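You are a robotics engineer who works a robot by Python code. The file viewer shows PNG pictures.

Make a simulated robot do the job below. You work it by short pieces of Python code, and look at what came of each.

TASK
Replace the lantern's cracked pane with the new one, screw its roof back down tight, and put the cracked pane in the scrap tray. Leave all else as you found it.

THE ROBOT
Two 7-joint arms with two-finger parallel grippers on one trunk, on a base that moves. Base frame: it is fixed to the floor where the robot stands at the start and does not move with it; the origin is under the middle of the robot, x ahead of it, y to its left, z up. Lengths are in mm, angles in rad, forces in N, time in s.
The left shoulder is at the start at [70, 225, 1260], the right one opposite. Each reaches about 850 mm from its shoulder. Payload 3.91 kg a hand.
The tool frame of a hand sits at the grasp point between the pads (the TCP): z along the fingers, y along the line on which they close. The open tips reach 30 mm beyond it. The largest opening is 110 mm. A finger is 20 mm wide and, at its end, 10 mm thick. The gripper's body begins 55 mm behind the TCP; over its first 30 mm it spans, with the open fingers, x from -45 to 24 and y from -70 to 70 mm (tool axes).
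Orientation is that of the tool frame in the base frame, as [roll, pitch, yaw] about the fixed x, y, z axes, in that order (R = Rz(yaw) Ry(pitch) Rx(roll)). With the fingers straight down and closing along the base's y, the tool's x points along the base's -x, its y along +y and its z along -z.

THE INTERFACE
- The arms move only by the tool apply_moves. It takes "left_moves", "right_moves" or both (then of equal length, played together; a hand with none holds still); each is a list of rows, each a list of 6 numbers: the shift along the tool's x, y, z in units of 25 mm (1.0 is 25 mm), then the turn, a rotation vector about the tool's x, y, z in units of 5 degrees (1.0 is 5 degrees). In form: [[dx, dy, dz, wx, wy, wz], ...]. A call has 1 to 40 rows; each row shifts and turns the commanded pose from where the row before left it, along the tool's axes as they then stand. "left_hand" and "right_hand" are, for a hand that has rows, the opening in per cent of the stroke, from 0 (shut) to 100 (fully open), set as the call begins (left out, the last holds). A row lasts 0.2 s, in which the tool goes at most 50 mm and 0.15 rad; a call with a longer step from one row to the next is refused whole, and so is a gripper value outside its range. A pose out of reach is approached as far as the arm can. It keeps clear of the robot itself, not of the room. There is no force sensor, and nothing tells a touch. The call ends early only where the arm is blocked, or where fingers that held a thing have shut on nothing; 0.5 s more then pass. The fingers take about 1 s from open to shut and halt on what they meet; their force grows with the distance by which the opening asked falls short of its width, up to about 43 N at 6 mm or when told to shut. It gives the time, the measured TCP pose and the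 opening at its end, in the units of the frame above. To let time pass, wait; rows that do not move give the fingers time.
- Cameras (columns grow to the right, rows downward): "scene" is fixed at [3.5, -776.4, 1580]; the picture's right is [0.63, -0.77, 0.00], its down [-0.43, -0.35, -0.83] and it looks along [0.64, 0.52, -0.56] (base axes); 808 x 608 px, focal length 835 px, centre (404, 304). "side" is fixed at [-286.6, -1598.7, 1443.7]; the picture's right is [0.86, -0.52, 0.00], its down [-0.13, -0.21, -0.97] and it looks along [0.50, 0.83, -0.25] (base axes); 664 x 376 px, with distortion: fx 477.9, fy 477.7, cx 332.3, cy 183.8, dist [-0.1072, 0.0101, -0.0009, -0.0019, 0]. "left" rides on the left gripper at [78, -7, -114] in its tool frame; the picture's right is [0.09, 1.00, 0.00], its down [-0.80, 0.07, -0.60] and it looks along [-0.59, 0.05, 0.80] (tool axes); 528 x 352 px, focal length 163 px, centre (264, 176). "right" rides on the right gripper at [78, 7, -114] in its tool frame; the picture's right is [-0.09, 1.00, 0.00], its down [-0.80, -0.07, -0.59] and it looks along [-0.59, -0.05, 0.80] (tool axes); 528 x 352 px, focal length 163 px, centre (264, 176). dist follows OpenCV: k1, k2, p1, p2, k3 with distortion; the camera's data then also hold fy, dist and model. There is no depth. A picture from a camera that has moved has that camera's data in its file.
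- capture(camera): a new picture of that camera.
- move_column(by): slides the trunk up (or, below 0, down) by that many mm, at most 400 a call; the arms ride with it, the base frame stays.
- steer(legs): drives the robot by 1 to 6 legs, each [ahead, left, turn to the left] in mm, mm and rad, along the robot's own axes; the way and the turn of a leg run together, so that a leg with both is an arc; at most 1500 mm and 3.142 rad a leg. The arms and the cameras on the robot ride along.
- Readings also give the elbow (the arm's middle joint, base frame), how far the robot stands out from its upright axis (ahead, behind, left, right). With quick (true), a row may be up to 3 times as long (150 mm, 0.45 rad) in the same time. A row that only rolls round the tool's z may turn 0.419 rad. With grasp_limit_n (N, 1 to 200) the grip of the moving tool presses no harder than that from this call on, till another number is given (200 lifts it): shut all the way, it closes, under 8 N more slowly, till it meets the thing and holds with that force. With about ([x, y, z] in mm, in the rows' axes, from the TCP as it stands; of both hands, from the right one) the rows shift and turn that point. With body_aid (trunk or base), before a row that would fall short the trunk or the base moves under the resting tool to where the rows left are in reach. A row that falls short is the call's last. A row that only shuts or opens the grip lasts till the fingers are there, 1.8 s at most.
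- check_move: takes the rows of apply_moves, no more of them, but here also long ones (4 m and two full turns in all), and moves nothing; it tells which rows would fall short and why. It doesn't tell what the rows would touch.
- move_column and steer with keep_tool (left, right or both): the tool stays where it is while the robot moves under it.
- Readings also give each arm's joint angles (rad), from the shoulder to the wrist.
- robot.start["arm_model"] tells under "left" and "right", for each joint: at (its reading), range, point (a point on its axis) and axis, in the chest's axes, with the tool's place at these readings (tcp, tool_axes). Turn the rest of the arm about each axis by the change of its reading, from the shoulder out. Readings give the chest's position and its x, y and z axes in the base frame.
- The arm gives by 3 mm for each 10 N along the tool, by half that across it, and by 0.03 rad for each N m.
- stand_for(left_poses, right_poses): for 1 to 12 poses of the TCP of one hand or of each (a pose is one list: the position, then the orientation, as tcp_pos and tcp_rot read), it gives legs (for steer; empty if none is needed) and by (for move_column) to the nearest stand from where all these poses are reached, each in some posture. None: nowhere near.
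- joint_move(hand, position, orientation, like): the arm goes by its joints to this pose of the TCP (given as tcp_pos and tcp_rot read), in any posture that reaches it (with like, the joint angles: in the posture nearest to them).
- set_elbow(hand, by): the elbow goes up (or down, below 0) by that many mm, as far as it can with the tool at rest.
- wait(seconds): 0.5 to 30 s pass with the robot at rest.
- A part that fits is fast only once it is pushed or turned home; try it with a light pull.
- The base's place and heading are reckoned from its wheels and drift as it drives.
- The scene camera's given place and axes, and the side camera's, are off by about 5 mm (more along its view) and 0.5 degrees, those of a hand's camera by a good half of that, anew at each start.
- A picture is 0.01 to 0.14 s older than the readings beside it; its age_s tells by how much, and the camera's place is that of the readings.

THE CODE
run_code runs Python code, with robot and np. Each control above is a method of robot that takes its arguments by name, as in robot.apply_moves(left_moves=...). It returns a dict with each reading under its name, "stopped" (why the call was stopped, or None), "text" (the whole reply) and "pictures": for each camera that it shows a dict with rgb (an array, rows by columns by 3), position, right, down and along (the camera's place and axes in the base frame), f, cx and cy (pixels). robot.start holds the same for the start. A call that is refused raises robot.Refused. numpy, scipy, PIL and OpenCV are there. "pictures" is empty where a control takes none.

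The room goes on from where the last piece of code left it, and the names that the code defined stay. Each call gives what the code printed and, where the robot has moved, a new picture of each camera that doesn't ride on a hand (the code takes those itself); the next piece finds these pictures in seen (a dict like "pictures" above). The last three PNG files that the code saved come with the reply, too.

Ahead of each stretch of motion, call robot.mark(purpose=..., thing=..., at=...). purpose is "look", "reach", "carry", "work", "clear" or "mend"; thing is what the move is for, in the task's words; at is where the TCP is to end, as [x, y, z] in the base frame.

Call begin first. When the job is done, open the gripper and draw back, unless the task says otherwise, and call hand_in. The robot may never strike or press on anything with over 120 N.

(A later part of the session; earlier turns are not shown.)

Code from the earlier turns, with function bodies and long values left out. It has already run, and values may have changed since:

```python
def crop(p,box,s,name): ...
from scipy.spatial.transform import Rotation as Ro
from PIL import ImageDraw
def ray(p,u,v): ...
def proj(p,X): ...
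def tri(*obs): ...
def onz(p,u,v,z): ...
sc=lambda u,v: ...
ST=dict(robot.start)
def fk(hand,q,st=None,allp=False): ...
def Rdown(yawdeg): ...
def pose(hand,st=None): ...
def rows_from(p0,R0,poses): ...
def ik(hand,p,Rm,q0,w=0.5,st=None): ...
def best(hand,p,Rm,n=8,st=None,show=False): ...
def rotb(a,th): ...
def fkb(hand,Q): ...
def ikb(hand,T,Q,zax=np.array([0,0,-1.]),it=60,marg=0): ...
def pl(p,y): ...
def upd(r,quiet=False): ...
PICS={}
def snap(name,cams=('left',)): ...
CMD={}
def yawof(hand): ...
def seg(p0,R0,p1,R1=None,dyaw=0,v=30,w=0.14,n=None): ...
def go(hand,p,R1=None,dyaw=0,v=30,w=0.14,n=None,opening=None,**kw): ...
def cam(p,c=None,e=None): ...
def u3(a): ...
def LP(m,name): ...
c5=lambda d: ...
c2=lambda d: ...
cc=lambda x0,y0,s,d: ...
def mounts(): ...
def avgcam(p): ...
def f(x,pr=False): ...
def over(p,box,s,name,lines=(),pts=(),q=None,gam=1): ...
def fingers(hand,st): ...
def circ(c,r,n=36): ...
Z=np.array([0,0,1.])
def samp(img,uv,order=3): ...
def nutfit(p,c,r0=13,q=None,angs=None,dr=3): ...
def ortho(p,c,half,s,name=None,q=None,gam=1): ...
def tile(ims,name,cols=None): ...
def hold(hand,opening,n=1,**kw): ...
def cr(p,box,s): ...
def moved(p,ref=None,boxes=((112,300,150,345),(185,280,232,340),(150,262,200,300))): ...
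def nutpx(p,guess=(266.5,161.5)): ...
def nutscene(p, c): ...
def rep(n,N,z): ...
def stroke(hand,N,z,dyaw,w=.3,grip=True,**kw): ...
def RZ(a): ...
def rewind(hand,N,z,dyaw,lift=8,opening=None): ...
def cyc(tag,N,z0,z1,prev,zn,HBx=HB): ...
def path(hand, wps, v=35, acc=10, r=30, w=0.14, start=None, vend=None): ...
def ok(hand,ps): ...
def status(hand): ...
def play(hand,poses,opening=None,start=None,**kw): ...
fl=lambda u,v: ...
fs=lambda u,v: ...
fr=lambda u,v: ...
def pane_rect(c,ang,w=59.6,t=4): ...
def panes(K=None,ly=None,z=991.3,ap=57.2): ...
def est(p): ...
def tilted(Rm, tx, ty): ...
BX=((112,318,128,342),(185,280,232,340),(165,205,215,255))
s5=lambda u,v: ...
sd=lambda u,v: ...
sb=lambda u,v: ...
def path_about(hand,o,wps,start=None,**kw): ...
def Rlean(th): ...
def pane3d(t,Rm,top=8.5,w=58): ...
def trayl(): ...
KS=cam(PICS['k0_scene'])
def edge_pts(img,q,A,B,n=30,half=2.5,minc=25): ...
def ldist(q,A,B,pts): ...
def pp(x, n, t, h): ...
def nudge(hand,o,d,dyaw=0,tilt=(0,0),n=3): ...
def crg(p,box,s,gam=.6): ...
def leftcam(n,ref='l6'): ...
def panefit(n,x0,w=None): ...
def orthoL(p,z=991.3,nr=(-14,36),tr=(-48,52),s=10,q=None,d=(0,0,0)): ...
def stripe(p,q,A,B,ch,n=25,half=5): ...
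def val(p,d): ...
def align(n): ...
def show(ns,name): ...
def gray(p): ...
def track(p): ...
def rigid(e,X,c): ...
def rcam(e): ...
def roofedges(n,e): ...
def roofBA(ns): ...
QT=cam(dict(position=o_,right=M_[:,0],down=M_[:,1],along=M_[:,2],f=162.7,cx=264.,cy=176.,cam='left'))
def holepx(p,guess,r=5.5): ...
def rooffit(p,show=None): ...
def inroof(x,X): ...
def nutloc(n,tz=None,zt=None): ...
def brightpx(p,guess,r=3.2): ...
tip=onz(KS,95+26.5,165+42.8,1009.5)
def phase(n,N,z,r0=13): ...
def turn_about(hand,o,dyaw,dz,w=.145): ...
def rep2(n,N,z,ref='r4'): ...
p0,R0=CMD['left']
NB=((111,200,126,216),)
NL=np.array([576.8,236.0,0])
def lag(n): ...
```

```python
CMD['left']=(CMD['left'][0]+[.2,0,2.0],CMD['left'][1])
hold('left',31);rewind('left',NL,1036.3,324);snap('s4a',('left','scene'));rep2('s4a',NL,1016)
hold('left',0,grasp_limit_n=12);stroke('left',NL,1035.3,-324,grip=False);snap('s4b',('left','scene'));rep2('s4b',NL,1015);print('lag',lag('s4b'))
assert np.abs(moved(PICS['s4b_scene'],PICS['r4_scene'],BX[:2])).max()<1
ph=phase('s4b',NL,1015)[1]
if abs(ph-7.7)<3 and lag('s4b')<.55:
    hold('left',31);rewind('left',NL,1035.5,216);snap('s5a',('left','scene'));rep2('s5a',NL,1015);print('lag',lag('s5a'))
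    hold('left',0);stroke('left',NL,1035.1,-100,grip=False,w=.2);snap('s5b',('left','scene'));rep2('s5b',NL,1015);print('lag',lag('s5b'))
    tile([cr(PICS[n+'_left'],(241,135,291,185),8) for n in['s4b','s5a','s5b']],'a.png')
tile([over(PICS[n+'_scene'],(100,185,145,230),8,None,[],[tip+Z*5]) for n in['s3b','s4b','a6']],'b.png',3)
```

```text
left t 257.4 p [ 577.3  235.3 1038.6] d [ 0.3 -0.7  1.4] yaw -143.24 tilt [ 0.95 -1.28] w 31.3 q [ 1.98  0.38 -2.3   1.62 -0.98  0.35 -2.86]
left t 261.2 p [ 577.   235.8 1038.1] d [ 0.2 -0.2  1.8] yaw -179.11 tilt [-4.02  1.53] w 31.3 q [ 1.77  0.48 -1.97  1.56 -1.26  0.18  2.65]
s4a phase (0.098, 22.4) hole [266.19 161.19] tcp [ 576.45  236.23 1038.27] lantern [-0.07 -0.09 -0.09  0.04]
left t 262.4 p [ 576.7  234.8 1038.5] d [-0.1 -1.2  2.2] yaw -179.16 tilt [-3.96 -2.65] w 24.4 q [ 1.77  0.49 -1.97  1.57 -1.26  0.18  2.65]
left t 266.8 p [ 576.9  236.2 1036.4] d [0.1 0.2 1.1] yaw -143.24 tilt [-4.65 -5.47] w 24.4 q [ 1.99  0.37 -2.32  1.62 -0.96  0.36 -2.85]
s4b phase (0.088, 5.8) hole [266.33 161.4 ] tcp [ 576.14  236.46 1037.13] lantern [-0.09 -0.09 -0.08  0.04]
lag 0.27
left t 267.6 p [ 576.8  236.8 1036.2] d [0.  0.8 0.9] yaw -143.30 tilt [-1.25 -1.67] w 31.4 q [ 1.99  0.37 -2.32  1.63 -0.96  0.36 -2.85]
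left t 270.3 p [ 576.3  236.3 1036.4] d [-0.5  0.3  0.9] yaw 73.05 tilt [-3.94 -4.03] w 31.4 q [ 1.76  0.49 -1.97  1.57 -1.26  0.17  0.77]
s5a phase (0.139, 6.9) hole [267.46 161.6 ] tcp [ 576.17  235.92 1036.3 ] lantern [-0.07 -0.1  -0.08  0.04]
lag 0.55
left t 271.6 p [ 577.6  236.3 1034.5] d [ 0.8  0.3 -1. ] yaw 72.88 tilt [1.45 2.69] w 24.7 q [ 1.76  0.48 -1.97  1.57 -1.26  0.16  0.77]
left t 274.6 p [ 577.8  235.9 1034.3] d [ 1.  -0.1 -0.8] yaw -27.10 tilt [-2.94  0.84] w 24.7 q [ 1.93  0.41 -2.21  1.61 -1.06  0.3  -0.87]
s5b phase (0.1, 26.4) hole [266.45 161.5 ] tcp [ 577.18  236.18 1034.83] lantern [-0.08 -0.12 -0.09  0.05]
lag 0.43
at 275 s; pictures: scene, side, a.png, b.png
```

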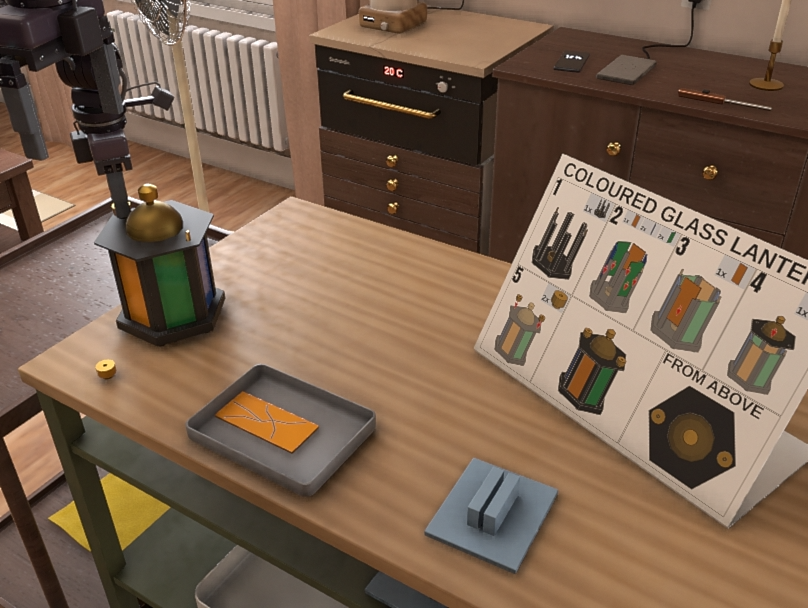

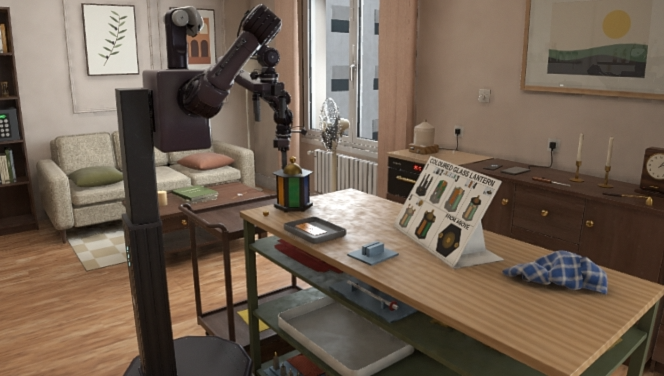

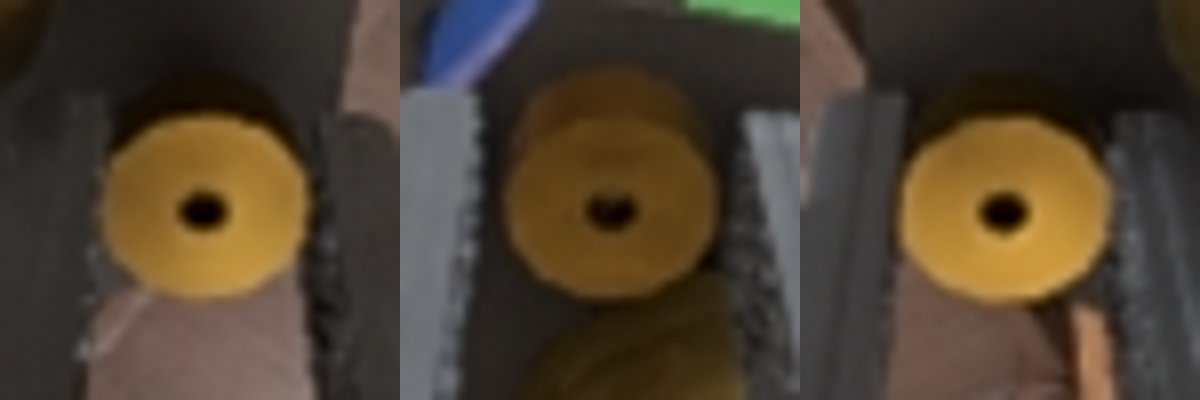

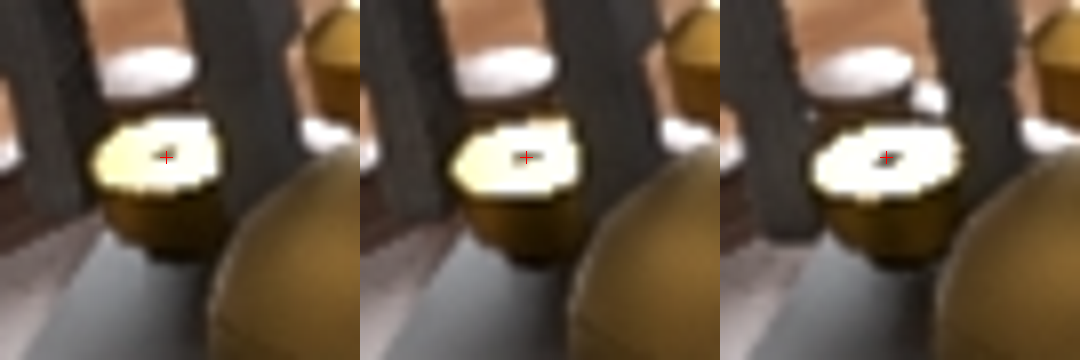

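```python
def creep(tag,N,step,nmax,prev,ref='r4',slip=5):
    ph0=phase(prev,N,1014.5)[1]
    for k in range(nmax):
        n='%s%d'%(tag,k);p0,R0=CMD['left']
        play('left',seg(p0,R0,p0,None,-step,w=.1));snap(n,('left','scene'))
        a,ph=phase(n,N,1014.5);s=(ph-(ph0-step*(k+1))+8)%30-8;m=moved(PICS[n+'_scene'],PICS[ref+'_scene'],BX[:2])
        print('   ',n,'phase',ph,a,'slip %.1f'%s,'lag',lag(n),'lantern',m)
        if s>slip or np.abs(m).max()>.6 or lag(n)>1.1: break
    return n
last=creep('t',NL,20,4,'s5b')
tile([cr(PICS[n+'_left'],(241,135,291,185),8) for n in['s5b',last]],'a.png')
```

```text
left t 275.8 p [ 577.5  235.9 1034.6] d [ 0.7 -0.1 -0.5] yaw -47.27 tilt [ 1.11 -0.33] w 24.7 q [ 1.92  0.41 -2.21  1.61 -1.06  0.29 -1.23]
    t0 phase 5.8 0.111 slip -0.6 lag 0.27 lantern [-0.08 -0.07 -0.12  0.05]
left t 276.9 p [ 577.4  236.1 1034.9] d [ 0.6  0.1 -0.2] yaw -67.21 tilt [ 2.24 -1.23] w 24.6 q [ 1.92  0.42 -2.21  1.62 -1.06  0.29 -1.57]
    t1 phase 17.7 0.104 slip 1.3 lag 0.23 lantern [-0.08 -0.08 -0.13  0.04]
left t 278.0 p [ 576.7  237.3 1035.7] d [-0.1  1.3  0.6] yaw -86.97 tilt [ 2.69 -1.86] w 25.2 q [ 1.92  0.42 -2.21  1.61 -1.06  0.29 -1.92]
    t2 phase 9.5 0.146 slip 13.1 lag 0.44 lantern [-0.07 -0.11 -0.09  0.05]
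at 278 s; pictures: scene, side, a.png
```

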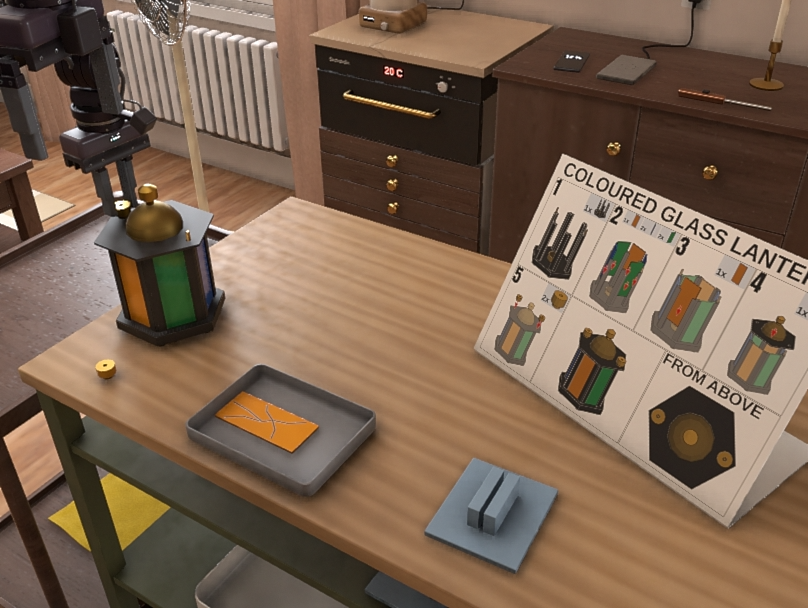

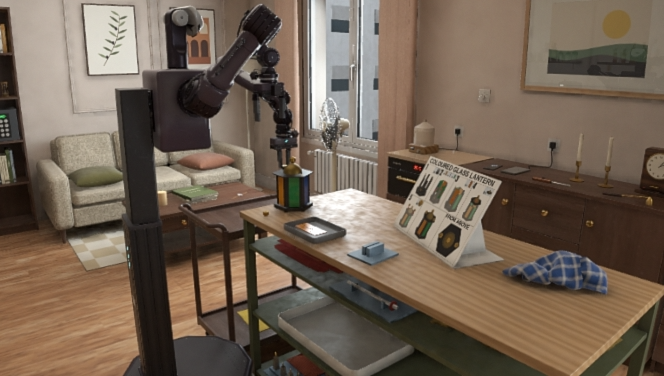

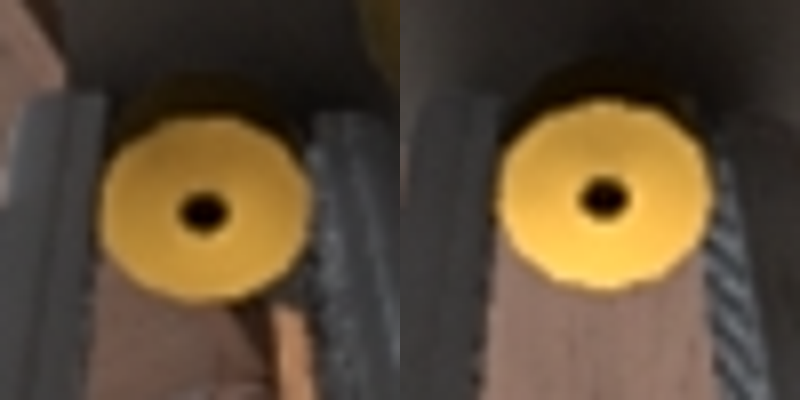

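```python
hold('left',0,grasp_limit_n=40);snap('u',('left','scene'));print(phase('u',NL,1014.5),lag('u'))
last=creep('u',NL,6,2,'u',slip=20)
tile([cr(PICS[n+'_left'],(241,135,291,185),8) for n in['u',last,'a6']],'a.png')
```

```text
left t 278.7 p [ 576.7  237.3 1035.7] d [-0.1  1.3  0.6] yaw -87.20 tilt [ 3.73 -2.82] w 24.9 q [ 1.92  0.42 -2.21  1.61 -1.06  0.29 -1.92]
(0.132, 10.9) 0.27
left t 279.4 p [ 576.8  237.3 1035.7] d [0.  1.3 0.6] yaw -92.70 tilt [ 2.54 -1.12] w 24.9 q [ 1.93  0.41 -2.22  1.62 -1.05  0.3  -2.01]
    u0 phase 5.4 0.142 slip 0.5 lag 0.83 lantern [-0.07 -0.09 -0.12  0.05]
left t 280.1 p [ 576.8  237.2 1035.7] d [0.  1.2 0.6] yaw -98.66 tilt [ 3.4  -1.53] w 24.9 q [ 1.94  0.41 -2.24  1.62 -1.04  0.31 -2.11]
    u1 phase 0.1 0.154 slip 1.2 lag 0.82 lantern [-0.07 -0.11 -0.12  0.07]
at 280 s; pictures: scene, side, a.png
```

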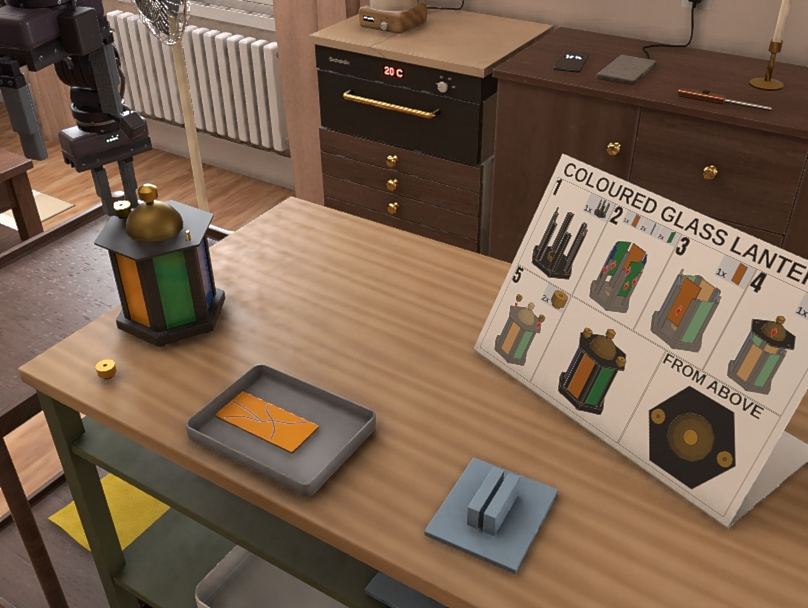

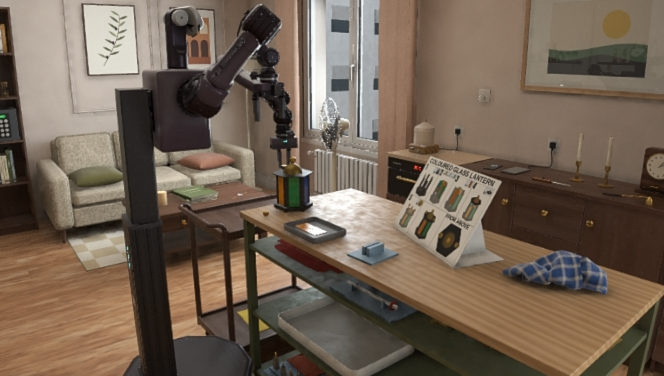

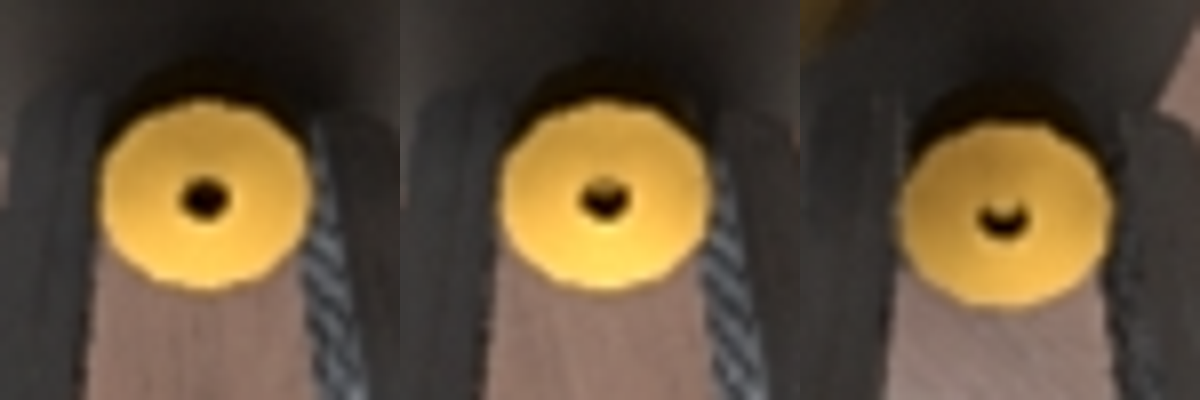

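```python
last=creep('v',NL,6,4,'u1',slip=4.5)
tile([cr(PICS[n+'_left'],(241,135,291,185),8) for n in['u1',last,'a6']],'a.png')
```

```text
left t 281.0 p [ 576.3  235.1 1035.9] d [-0.5 -0.9  0.8] yaw -105.25 tilt [ 1.19 -5.51] w 24.9 q [ 1.92  0.43 -2.2   1.61 -1.07  0.29 -2.25]
    v0 phase 28.2 0.139 slip 4.1 lag 0.26 lantern [-0.1  -0.08 -0.13  0.07]
left t 282.2 p [ 576.5  235.2 1036. ] d [-0.3 -0.8  0.9] yaw -110.92 tilt [-3.    2.22] w 24.4 q [ 1.92  0.41 -2.21  1.61 -1.06  0.3  -2.34]
    v1 phase 29.4 0.117 slip 11.3 lag 0.53 lantern [-0.09 -0.06 -0.12  0.06]
at 282 s; pictures: scene, side, a.png
```

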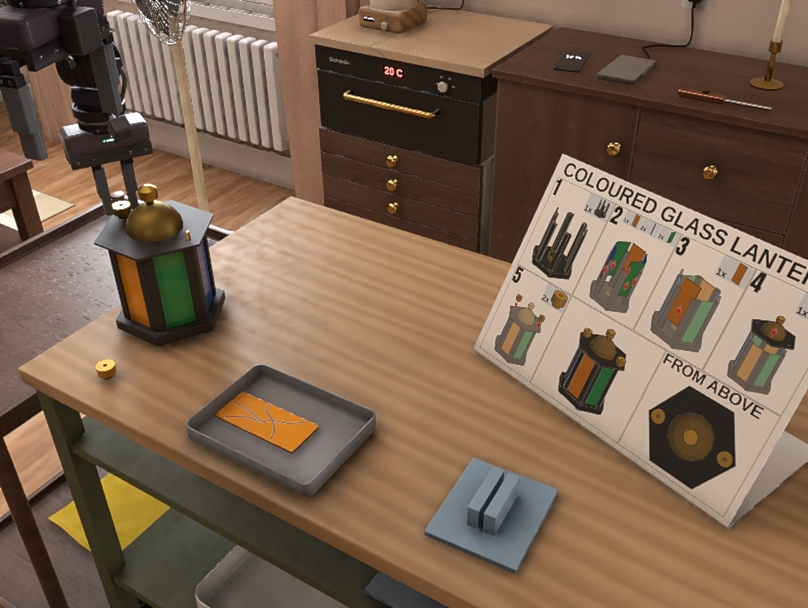

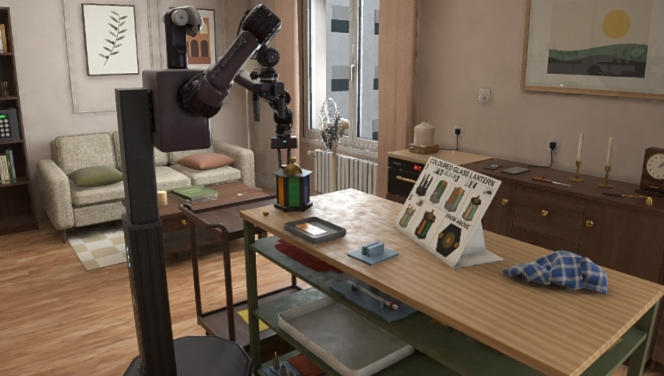

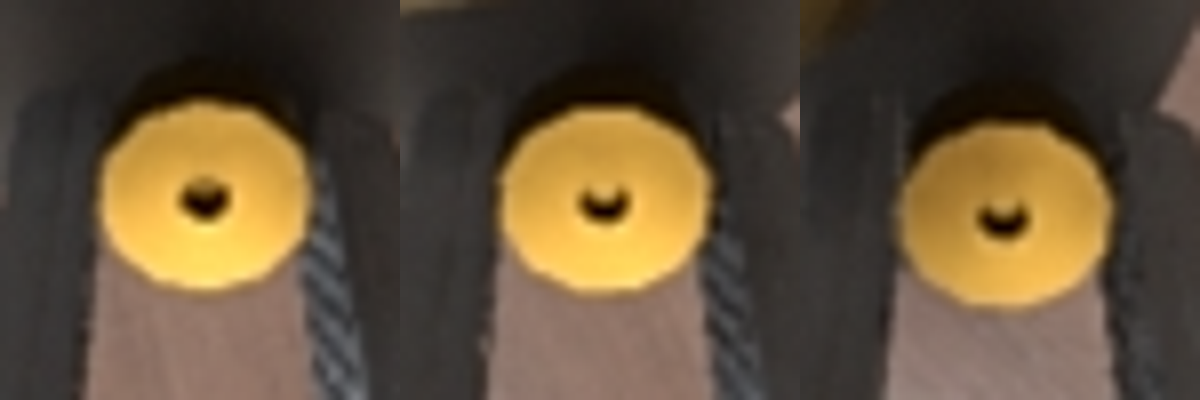

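```python
creep('w',NL,13,1,'v1');last=creep('x',NL,6,3,'w0',slip=4.5)
tile([cr(PICS[n+'_left'],(241,135,291,185),8) for n in['w0',last,'a6']],'a.png')
tile([over(PICS[n+'_scene'],(100,185,145,230),8,None,[],[tip+Z*5]) for n in['s4b',last,'a6']],'b.png',3)
```

```text
left t 283.1 p [ 577.   235.9 1036.7] d [ 0.2 -0.1  1.6] yaw -123.70 tilt [1.6  1.34] w 23.8 q [ 1.95  0.4  -2.25  1.62 -1.03  0.31 -2.54]
    w0 phase 27.5 0.103 slip 11.1 lag 0.82 lantern [-0.09 -0.08 -0.12  0.06]
left t 283.8 p [ 577.   236.1 1036.7] d [0.2 0.1 1.6] yaw -129.09 tilt [ 4.34 -3.53] w 23.8 q [ 1.96  0.4  -2.26  1.62 -1.01  0.32 -2.63]
    x0 phase 22.4 0.131 slip 0.9 lag 1.33 lantern [-0.08 -0.07 -0.11  0.09]
at 284 s; pictures: scene, side, a.png, b.png
```

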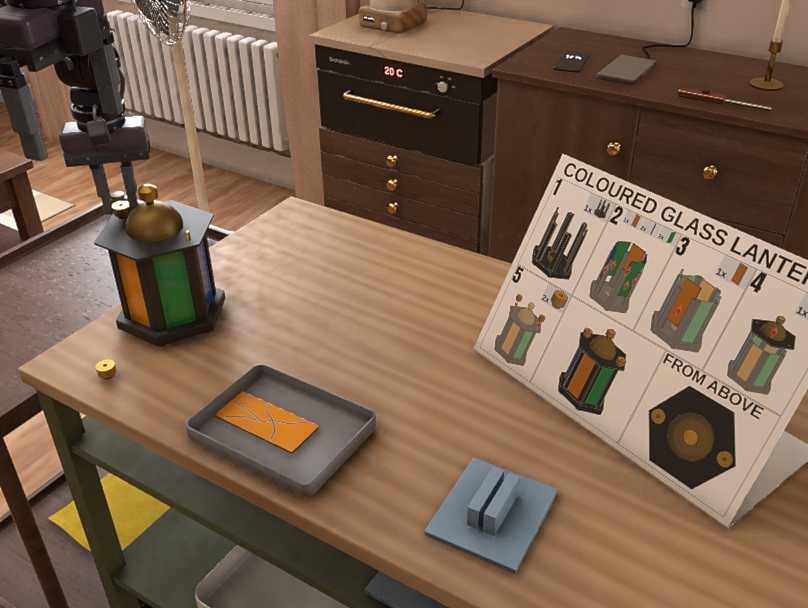

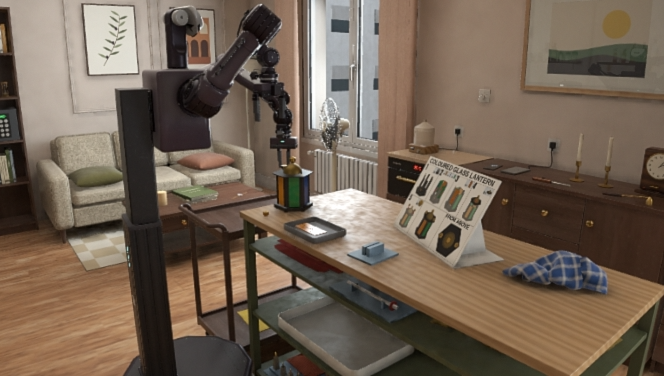

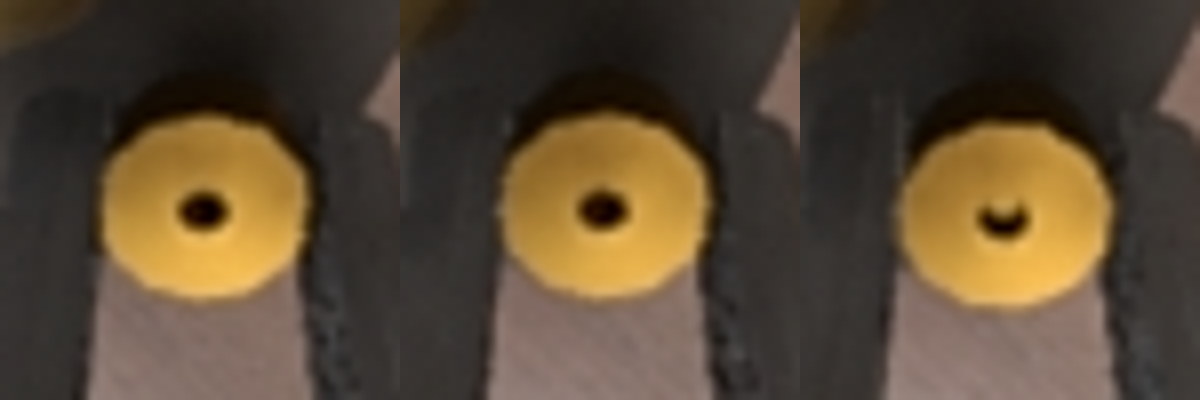

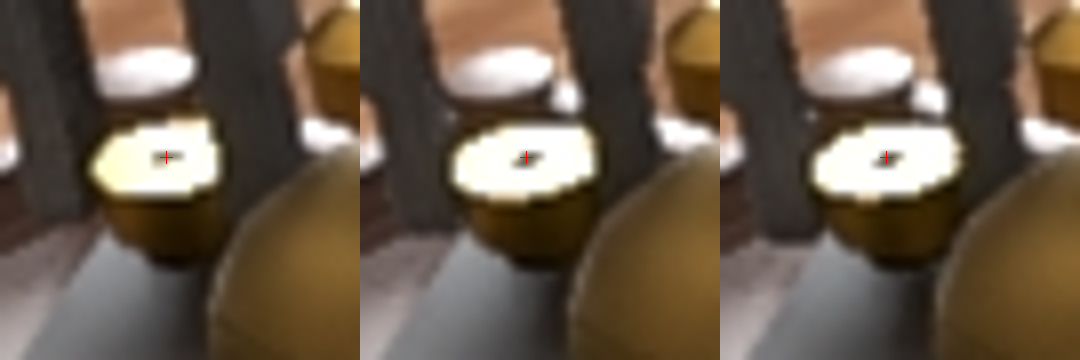

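```python
robot.mark(purpose='clear',thing="left nut",at=[577,236,1075])
hold('left',31);snap('x9',('left','scene'));rep2('x9',NL,1014.5);print(lag('x9'))
tile([cr(PICS[n+'_left'],(241,135,291,185),8) for n in['x0','x9','a5']],'a.png')
print(moved(PICS['x9_scene'],PICS['a5_scene'],((112,201,130,217),)),moved(PICS['x9_scene'],PICS['a5_scene'],BX[:2]))
for n in['a5','a6','a7','a8','a9','g1','g2','g3','g4']: t,Rm=est(PICS[n+'_left']);print(n,round(np.degrees(np.arctan2(Rm[1,0],Rm[0,0])),2),phase(n,NL,1014.4))
```

```text
left t 284.8 p [ 576.8  236.2 1035.7] d [0.  0.2 0.6] yaw -130.06 tilt [-1.86  0.26] w 31.0 q [ 1.96  0.39 -2.27  1.62 -1.01  0.33 -2.65]
x9 phase (0.156, 22.8) hole [265.28 161.31] tcp [ 576.43  236.62 1036.25] lantern [-0.09 -0.1  -0.1   0.08]
0.41
[-0.18 -0.01] [-0.26 -0.05 -0.28 -0.  ]
a5 -128.14 (0.117, 9.1)
a6 -128.02 (0.112, 7.9)
a7 -118.29 (0.152, 8.9)
a8 -106.43 (0.137, 22.0)
a9 43.97 (0.103, 16.4)
g1 -143.84 (nan, nan)
g2 -143.86 (0.148, 8.0)
g3 -128.09 (0.135, 24.4)
g4 -177.55 (0.049, 0.7)
at 285 s; pictures: scene, side, a.png
```

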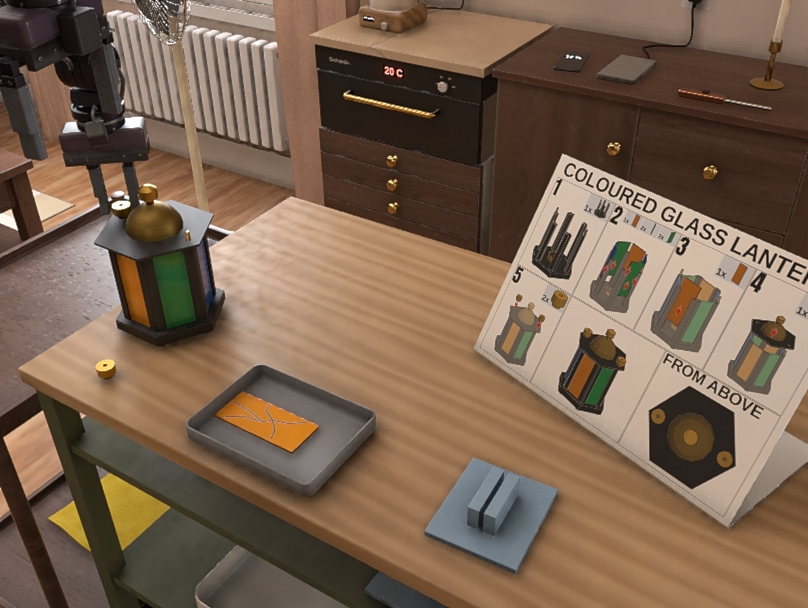

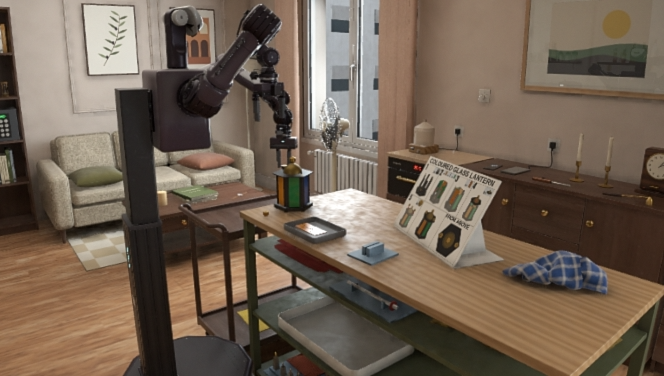

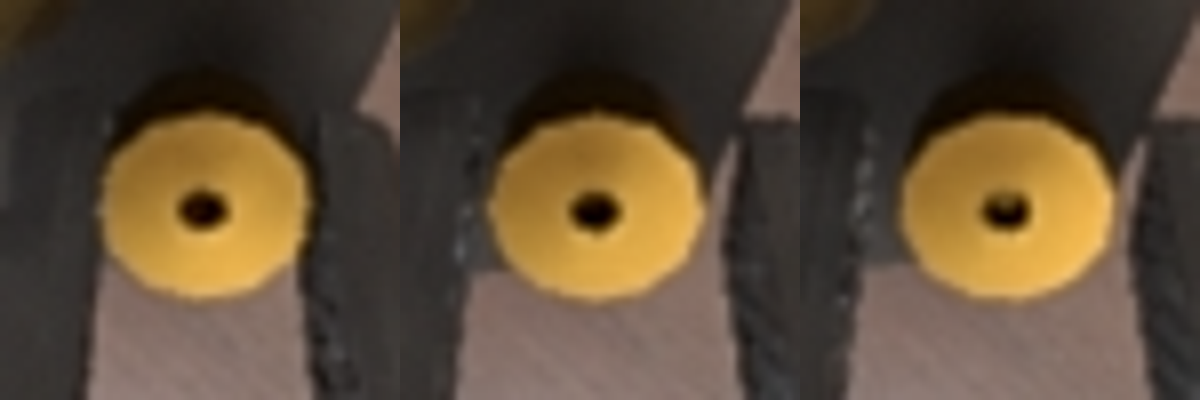

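```python
SR=np.array([436.2,126.0,0])
robot.mark(purpose='reach',thing="right nut, on the table",at=[436.2,126,879])
CMD['left']=(CMD['left'][0]+[-.1,.3,.7],RZ(.3)@CMD['left'][1])
y0=np.degrees(np.arctan2(CMD['left'][1][1,0],CMD['left'][1][0,0]));tot=164.8-y0;print(tot)
ps=path('left',[(NL+Z*1062,),([510,195,1080],None,tot*.5),(SR+Z*1000,None,tot*.5)],r=25,acc=18,v=36,w=.149)
ps2=path('left',[(SR+Z*900,)],start=ps[-1],acc=12,v=36);print(len(ps),len(ps2))
if ok('left',ps[1::2]+ps2):
    allp=ps+ps2;play('left',allp[:len(ps)][:40],opening=36);play('left',allp[min(40,len(ps)):]);snap('y0',('left','scene'))
    p=PICS['y0_left'];t,Rm=est(p);uv=holepx(p,proj(QT,np.array([0,0,40.])));a=onz(QT,*uv,t[2]-860.3);print(t,uv,a,Rm@(a*[1,1,0]))
    tile([cr(p,(224,100,314,190),7),cr(PICS['y0_scene'],(90,170,220,270),6)],'a.png')
```

```text
295.0
37 6
24 every row is in reach
left t 292.7 p [437.4 126.  999.9] d [ 1.2  0.  -0.1] yaw 164.61 tilt [-1.22 -4.43] w 36.1 q [ 1.65  0.3  -1.91  1.91 -1.25 -0.04  2.89]
left t 294.9 p [437.5 124.8 899.5] d [ 1.3 -1.2 -0.5] yaw 164.84 tilt [-1.12 -0.31] w 36.1 q [ 1.43  0.25 -2.01  1.71 -1.11 -0.2   2.75]
[436.97 125.49 900.41] [267.17 152.43] [-0.79  0.78 40.11] [ 0.97  0.55 -0.  ]
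at 295 s; pictures: scene, side, a.png
```

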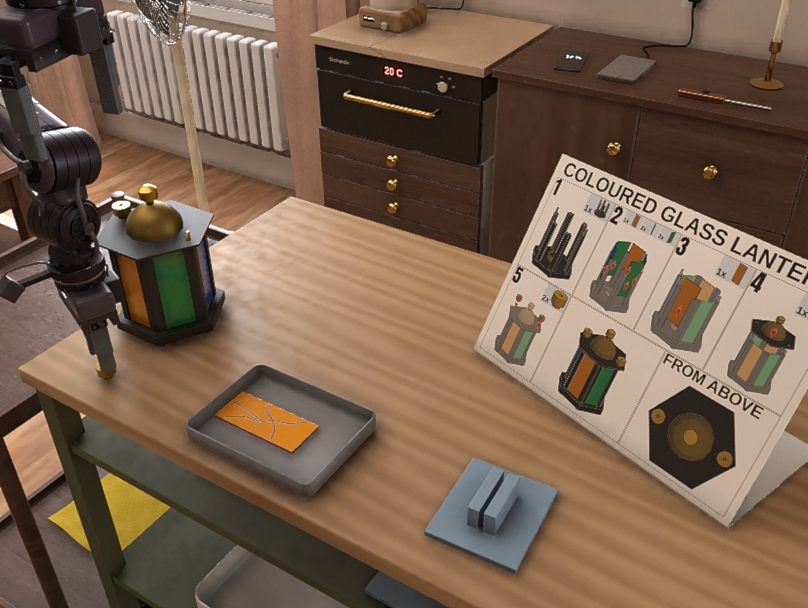

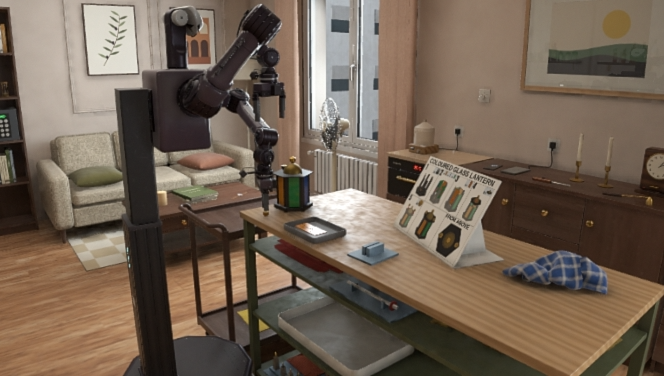

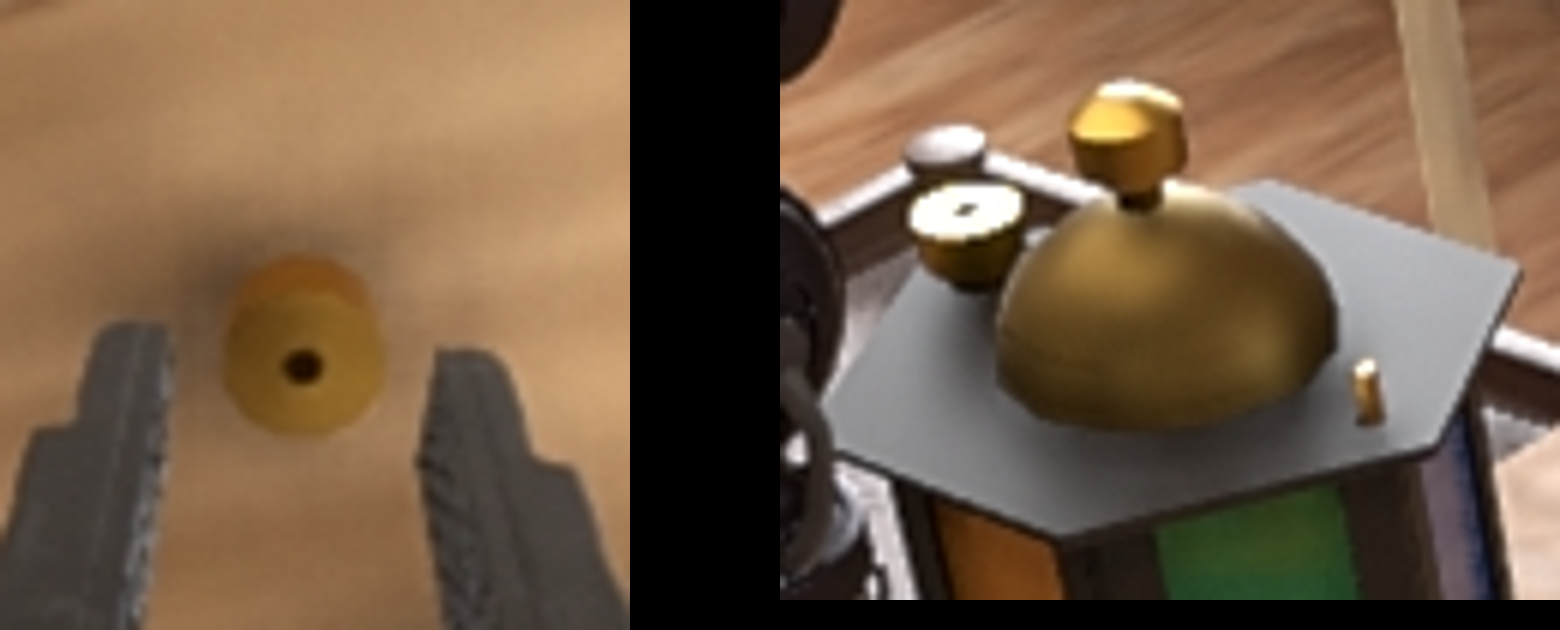

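```python
p0,R0=CMD['left']
play('left',path('left',[(p0+[.3,.7,-20.6],)],v=10,acc=7),opening=32.5);snap('y1',('left',))
hold('left',0,grasp_limit_n=30);snap('y2',('left',))
for n in['y1','y2']:
    p=PICS[n+'_left'];t,Rm=est(p);uv=holepx(p,(266.6,161));print(n,uv,onz(QT,*uv,t[2]-860.3))
assert 22<ST['left_width']<27
NR=np.array([593.6,105.3,0])
CMD['left']=(CMD['left'][0]+[.7,-.4,0],CMD['left'][1])
robot.mark(purpose='carry',thing="right nut, to its stud on the roof",at=[593.6,105.3,1039])
ps=path('left',[(SR+Z*1010,),([510,112,1082],None,2),(NR+Z*1084,None,14),(NR+Z*1070,)],r=35,acc=10)
if ok('left',ps):
    play('left',ps);snap('y3',('left','scene','side'))
    tile([crg(PICS[n+'_left'],(244,120,289,180),12,.8) for n in['i0','y3']],'a.png')
    tipR=onz(KS,90+(1367-780)/6,170+368/6,1009.5);print(tipR)
    tile([over(PICS[n+'_scene'],(160,185,215,250),9,None,[[tipR-Z*15,tipR+Z*50]]) for n in['i0','y3']],'b.png')
    print(holepx(PICS['y3_left'],(266.6,161)),est(PICS['y3_left'])[0]);nutloc('y3',19.5)
```

```text
left t 295.9 p [438.2 125.6 877.8] d [ 1.7 -1.1 -1.6] yaw 164.84 tilt [-1.12 -0.31] w 32.0 q [ 1.39  0.24 -2.04  1.66 -1.08 -0.22  2.72]
left t 297.4 p [438.1 125.3 878.3] d [ 1.6 -1.4 -1.1] yaw 164.73 tilt [-4.28 -0.48] w 24.1 q [ 1.39  0.23 -2.03  1.66 -1.08 -0.22  2.72]
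y1 [266.32 161.74] [ 0.77 -0.48 18.47]
y2 [266.44 161.95] [ 0.62 -0.35 18.33]
13 every row is in reach
left t 300.5 p [ 593.8  105.  1069.8] d [ 0.2 -0.3 -0.2] yaw -179.45 tilt [ 1.02 -2.58] w 24.1 q [ 1.8   0.09 -1.94  1.28 -1.3   0.31  2.77]
[ 593.06  104.81 1009.5 ]
[266.48 161.93] [ 593.7   106.04 1070.07]
y3 [ -0.08   1.52   0.74   0.41 -10.31 -12.16] [28, 68, 61, 28, 2, 35] 0.26 tool [-0.06 -0.24 19.5 ] top [ 595.24  104.35 1049.75] bottom [ 595.06  104.28 1030.36]
at 300 s; pictures: scene, side, a.png, b.png
```

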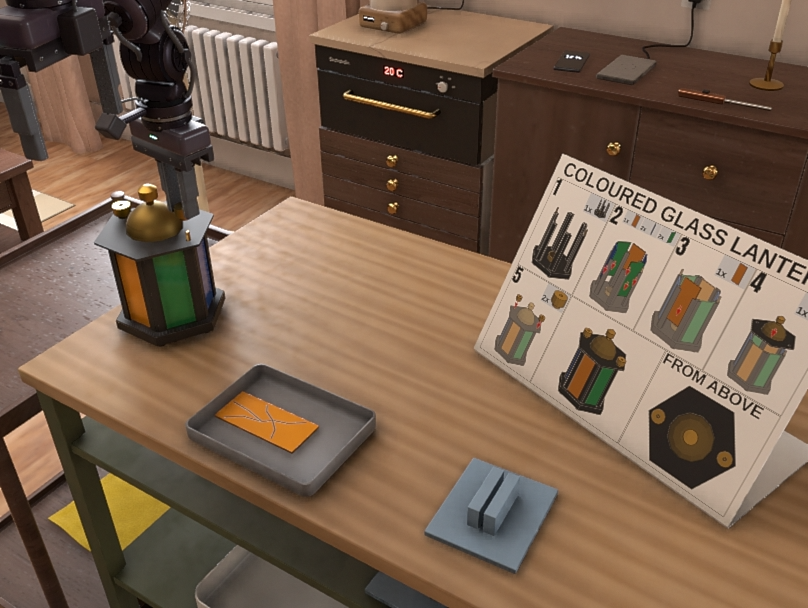

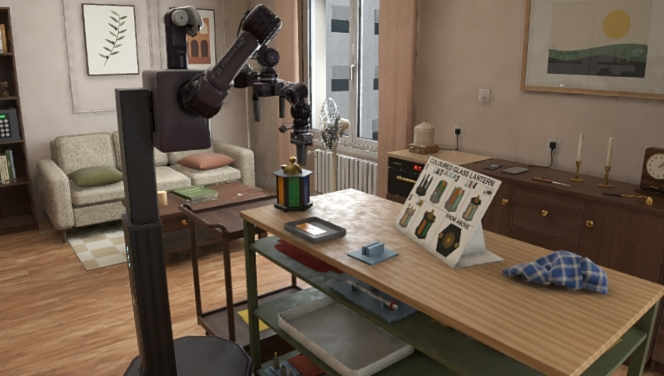

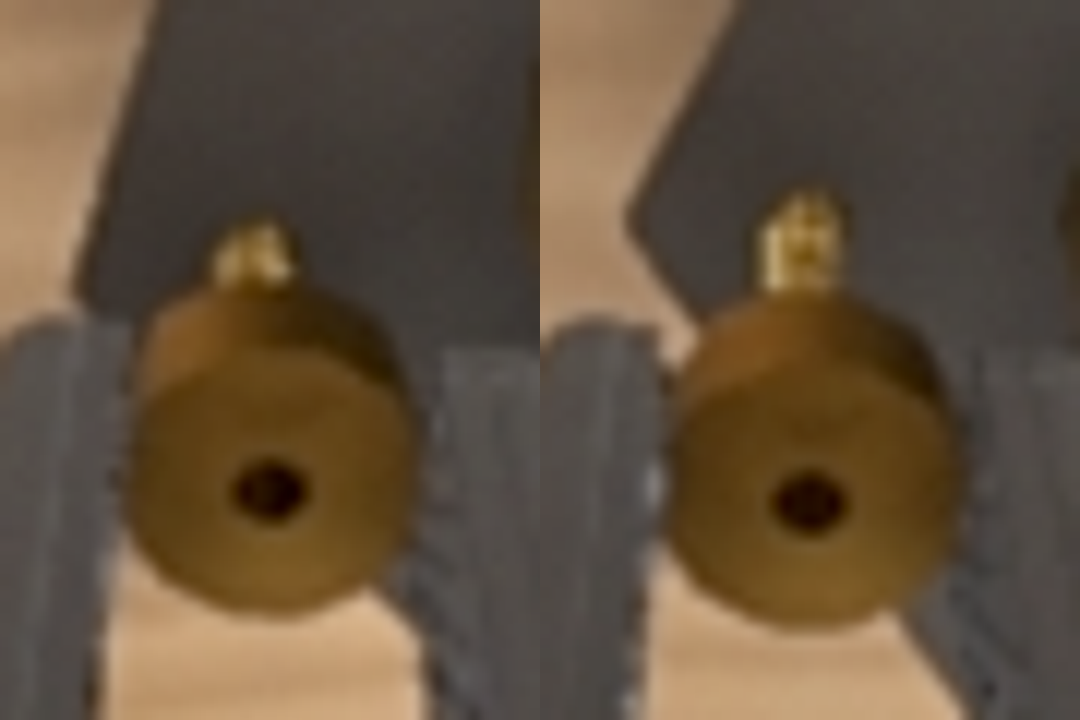

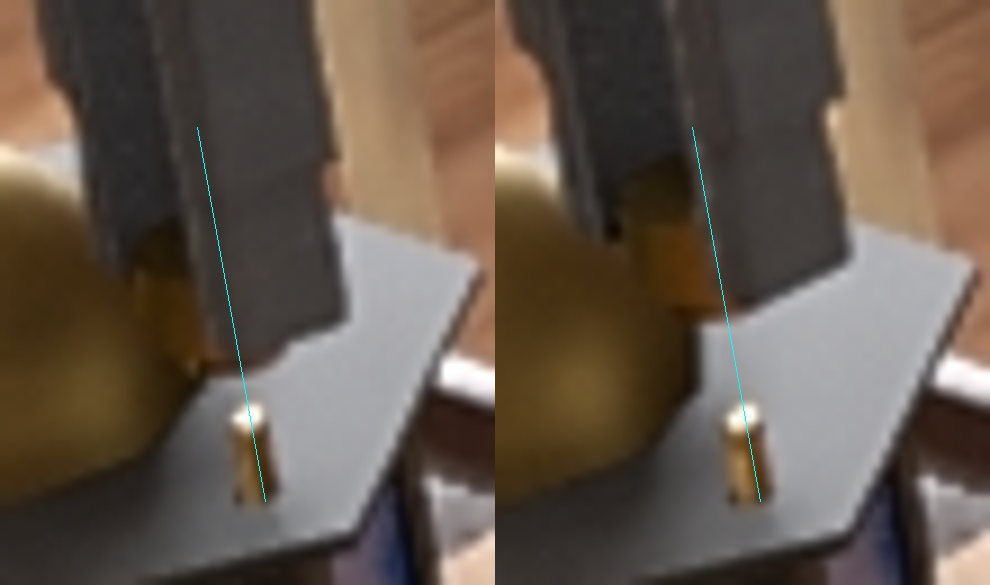

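```python
print(onz(QT,265.9,138.2,74))
p0,R0=CMD['left']
play('left',path('left',[(p0+[-1.0,-.4,-19],)],v=8,acc=4));snap('y4',('left','scene'))
b=nutloc('y4',18.6);print(est(PICS['y4_left'])[0])
def toolview(n,z,half=35,s=7):
    p=PICS[n+'_left'];t,Rm=est(p);im=ortho(p,np.array([0,0,t[2]-z-1]),half,s,q=QT,gam=.7);d=ImageDraw.Draw(im);c=half*s;d.line([c,0,c,2*c],fill=(0,255,255));d.line([0,c,2*c,c],fill=(0,255,255));d.text((3,3),n);return im
tile([toolview(n,995) for n in['y3','y4','h4']],'a.png')
tile([over(PICS[n+'_scene'],(160,185,215,250),9,None,[[tipR-Z*15,tipR+Z*50],circ(tipR+Z*dz,13)]) for n,dz in[('y3',28),('y4',9),('h4',-4)]],'b.png')
A_=np.array(toolview('y3',995).convert('L'),np.float32);B_=np.array(toolview('y4',995).convert('L'),np.float32)
```

```text
[ 0.55 -0.45 74.  ]
left t 301.7 p [ 592.8  103.5 1051. ] d [ 0.2 -1.4  0. ] yaw -179.45 tilt [ 1.02 -2.58] w 24.1 q [ 1.76  0.09 -1.95  1.27 -1.27  0.28  2.77]
y4 [-1.02 -0.1   0.83 -0.22  0.03 -5.42] [25, 68, 40, 35, 0, 0] 0.29 tool [ 0.52 -0.26 18.6 ] top [ 592.94  103.44 1031.87] bottom [ 592.95  103.39 1012.47]
[ 592.08  103.63 1051.31]
at 302 s; pictures: scene, side, a.png, b.png
```

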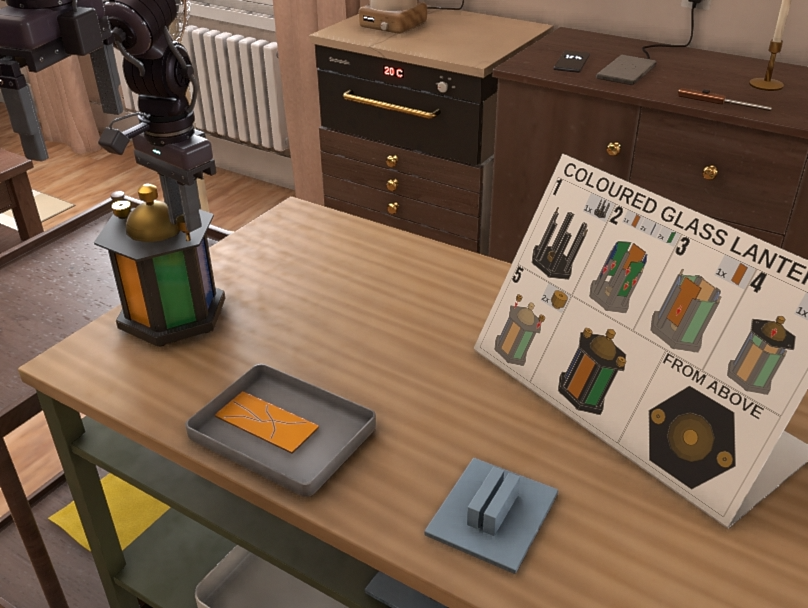

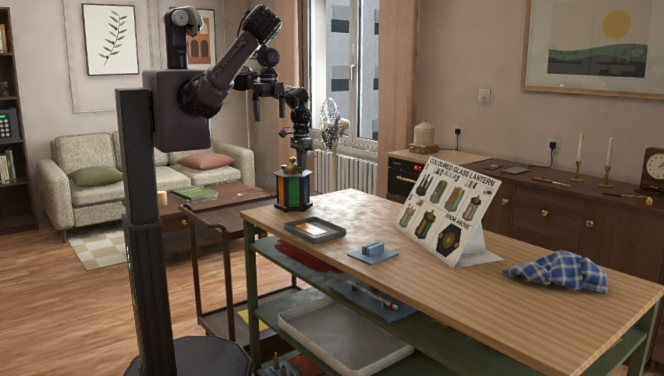

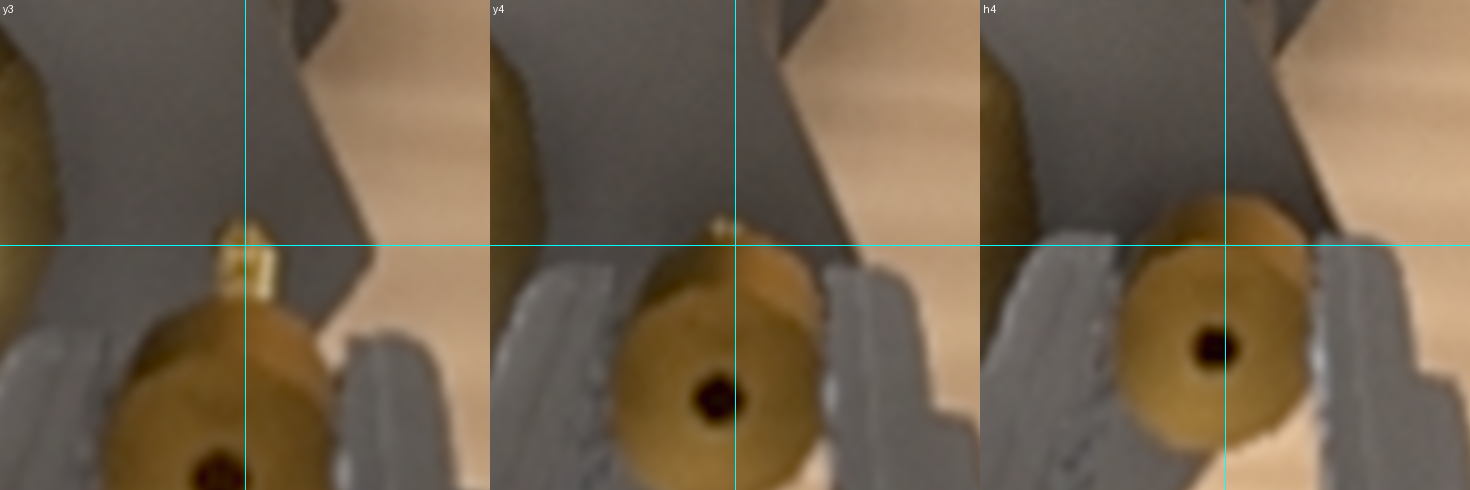

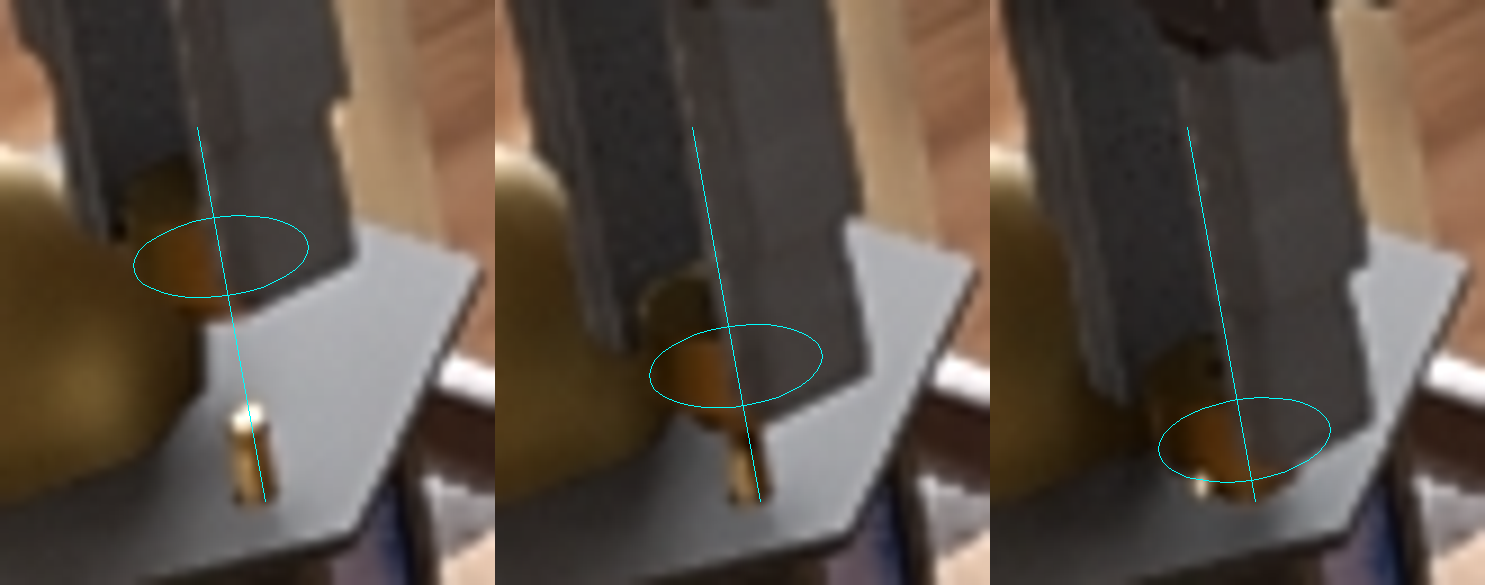

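```python
p0,R0=CMD['left'];c=np.array([.4,1.45,0])
play('left',[(p0+c-Z*d,R0) for d in[.3,1.2,2.5,4,6,8.5,10.8,12.4,13.4]]);snap('y5',('left','scene'))
b=nutloc('y5',18.6);rep2('y5',NR,1019,'y4')
tile([toolview(n,995) for n in['y5','h4']],'a.png')
tile([over(PICS[n+'_scene'],(160,185,215,250),9,None,[[tipR-Z*15,tipR+Z*50],circ(tipR+Z*dz,13)]) for n,dz in[('y5',-4),('h4',-4)]],'b.png')
```

```text
left t 303.7 p [ 592.5  105.2 1038.8] d [-0.5  -1.15  1.2 ] yaw -179.45 tilt [ 1.03 -3.58] w 24.1 q [ 1.74  0.09 -1.96  1.26 -1.26  0.27  2.76]
y5 [-0.07  0.74  1.06  0.2  -0.01 -6.89] [25, 70, 41, 28, 0, 0] 0.29 tool [ 0.44 -0.46 18.6 ] top [ 592.93  104.06 1020.02] bottom [ 592.97  103.96 1000.63]
y5 phase (0.035, 11.7) hole [266.31 161.94] tcp [ 592.81  105.3  1039.67] lantern [-0.02 -0.    0.   -0.01]
at 304 s; pictures: scene, side, a.png, b.png
```

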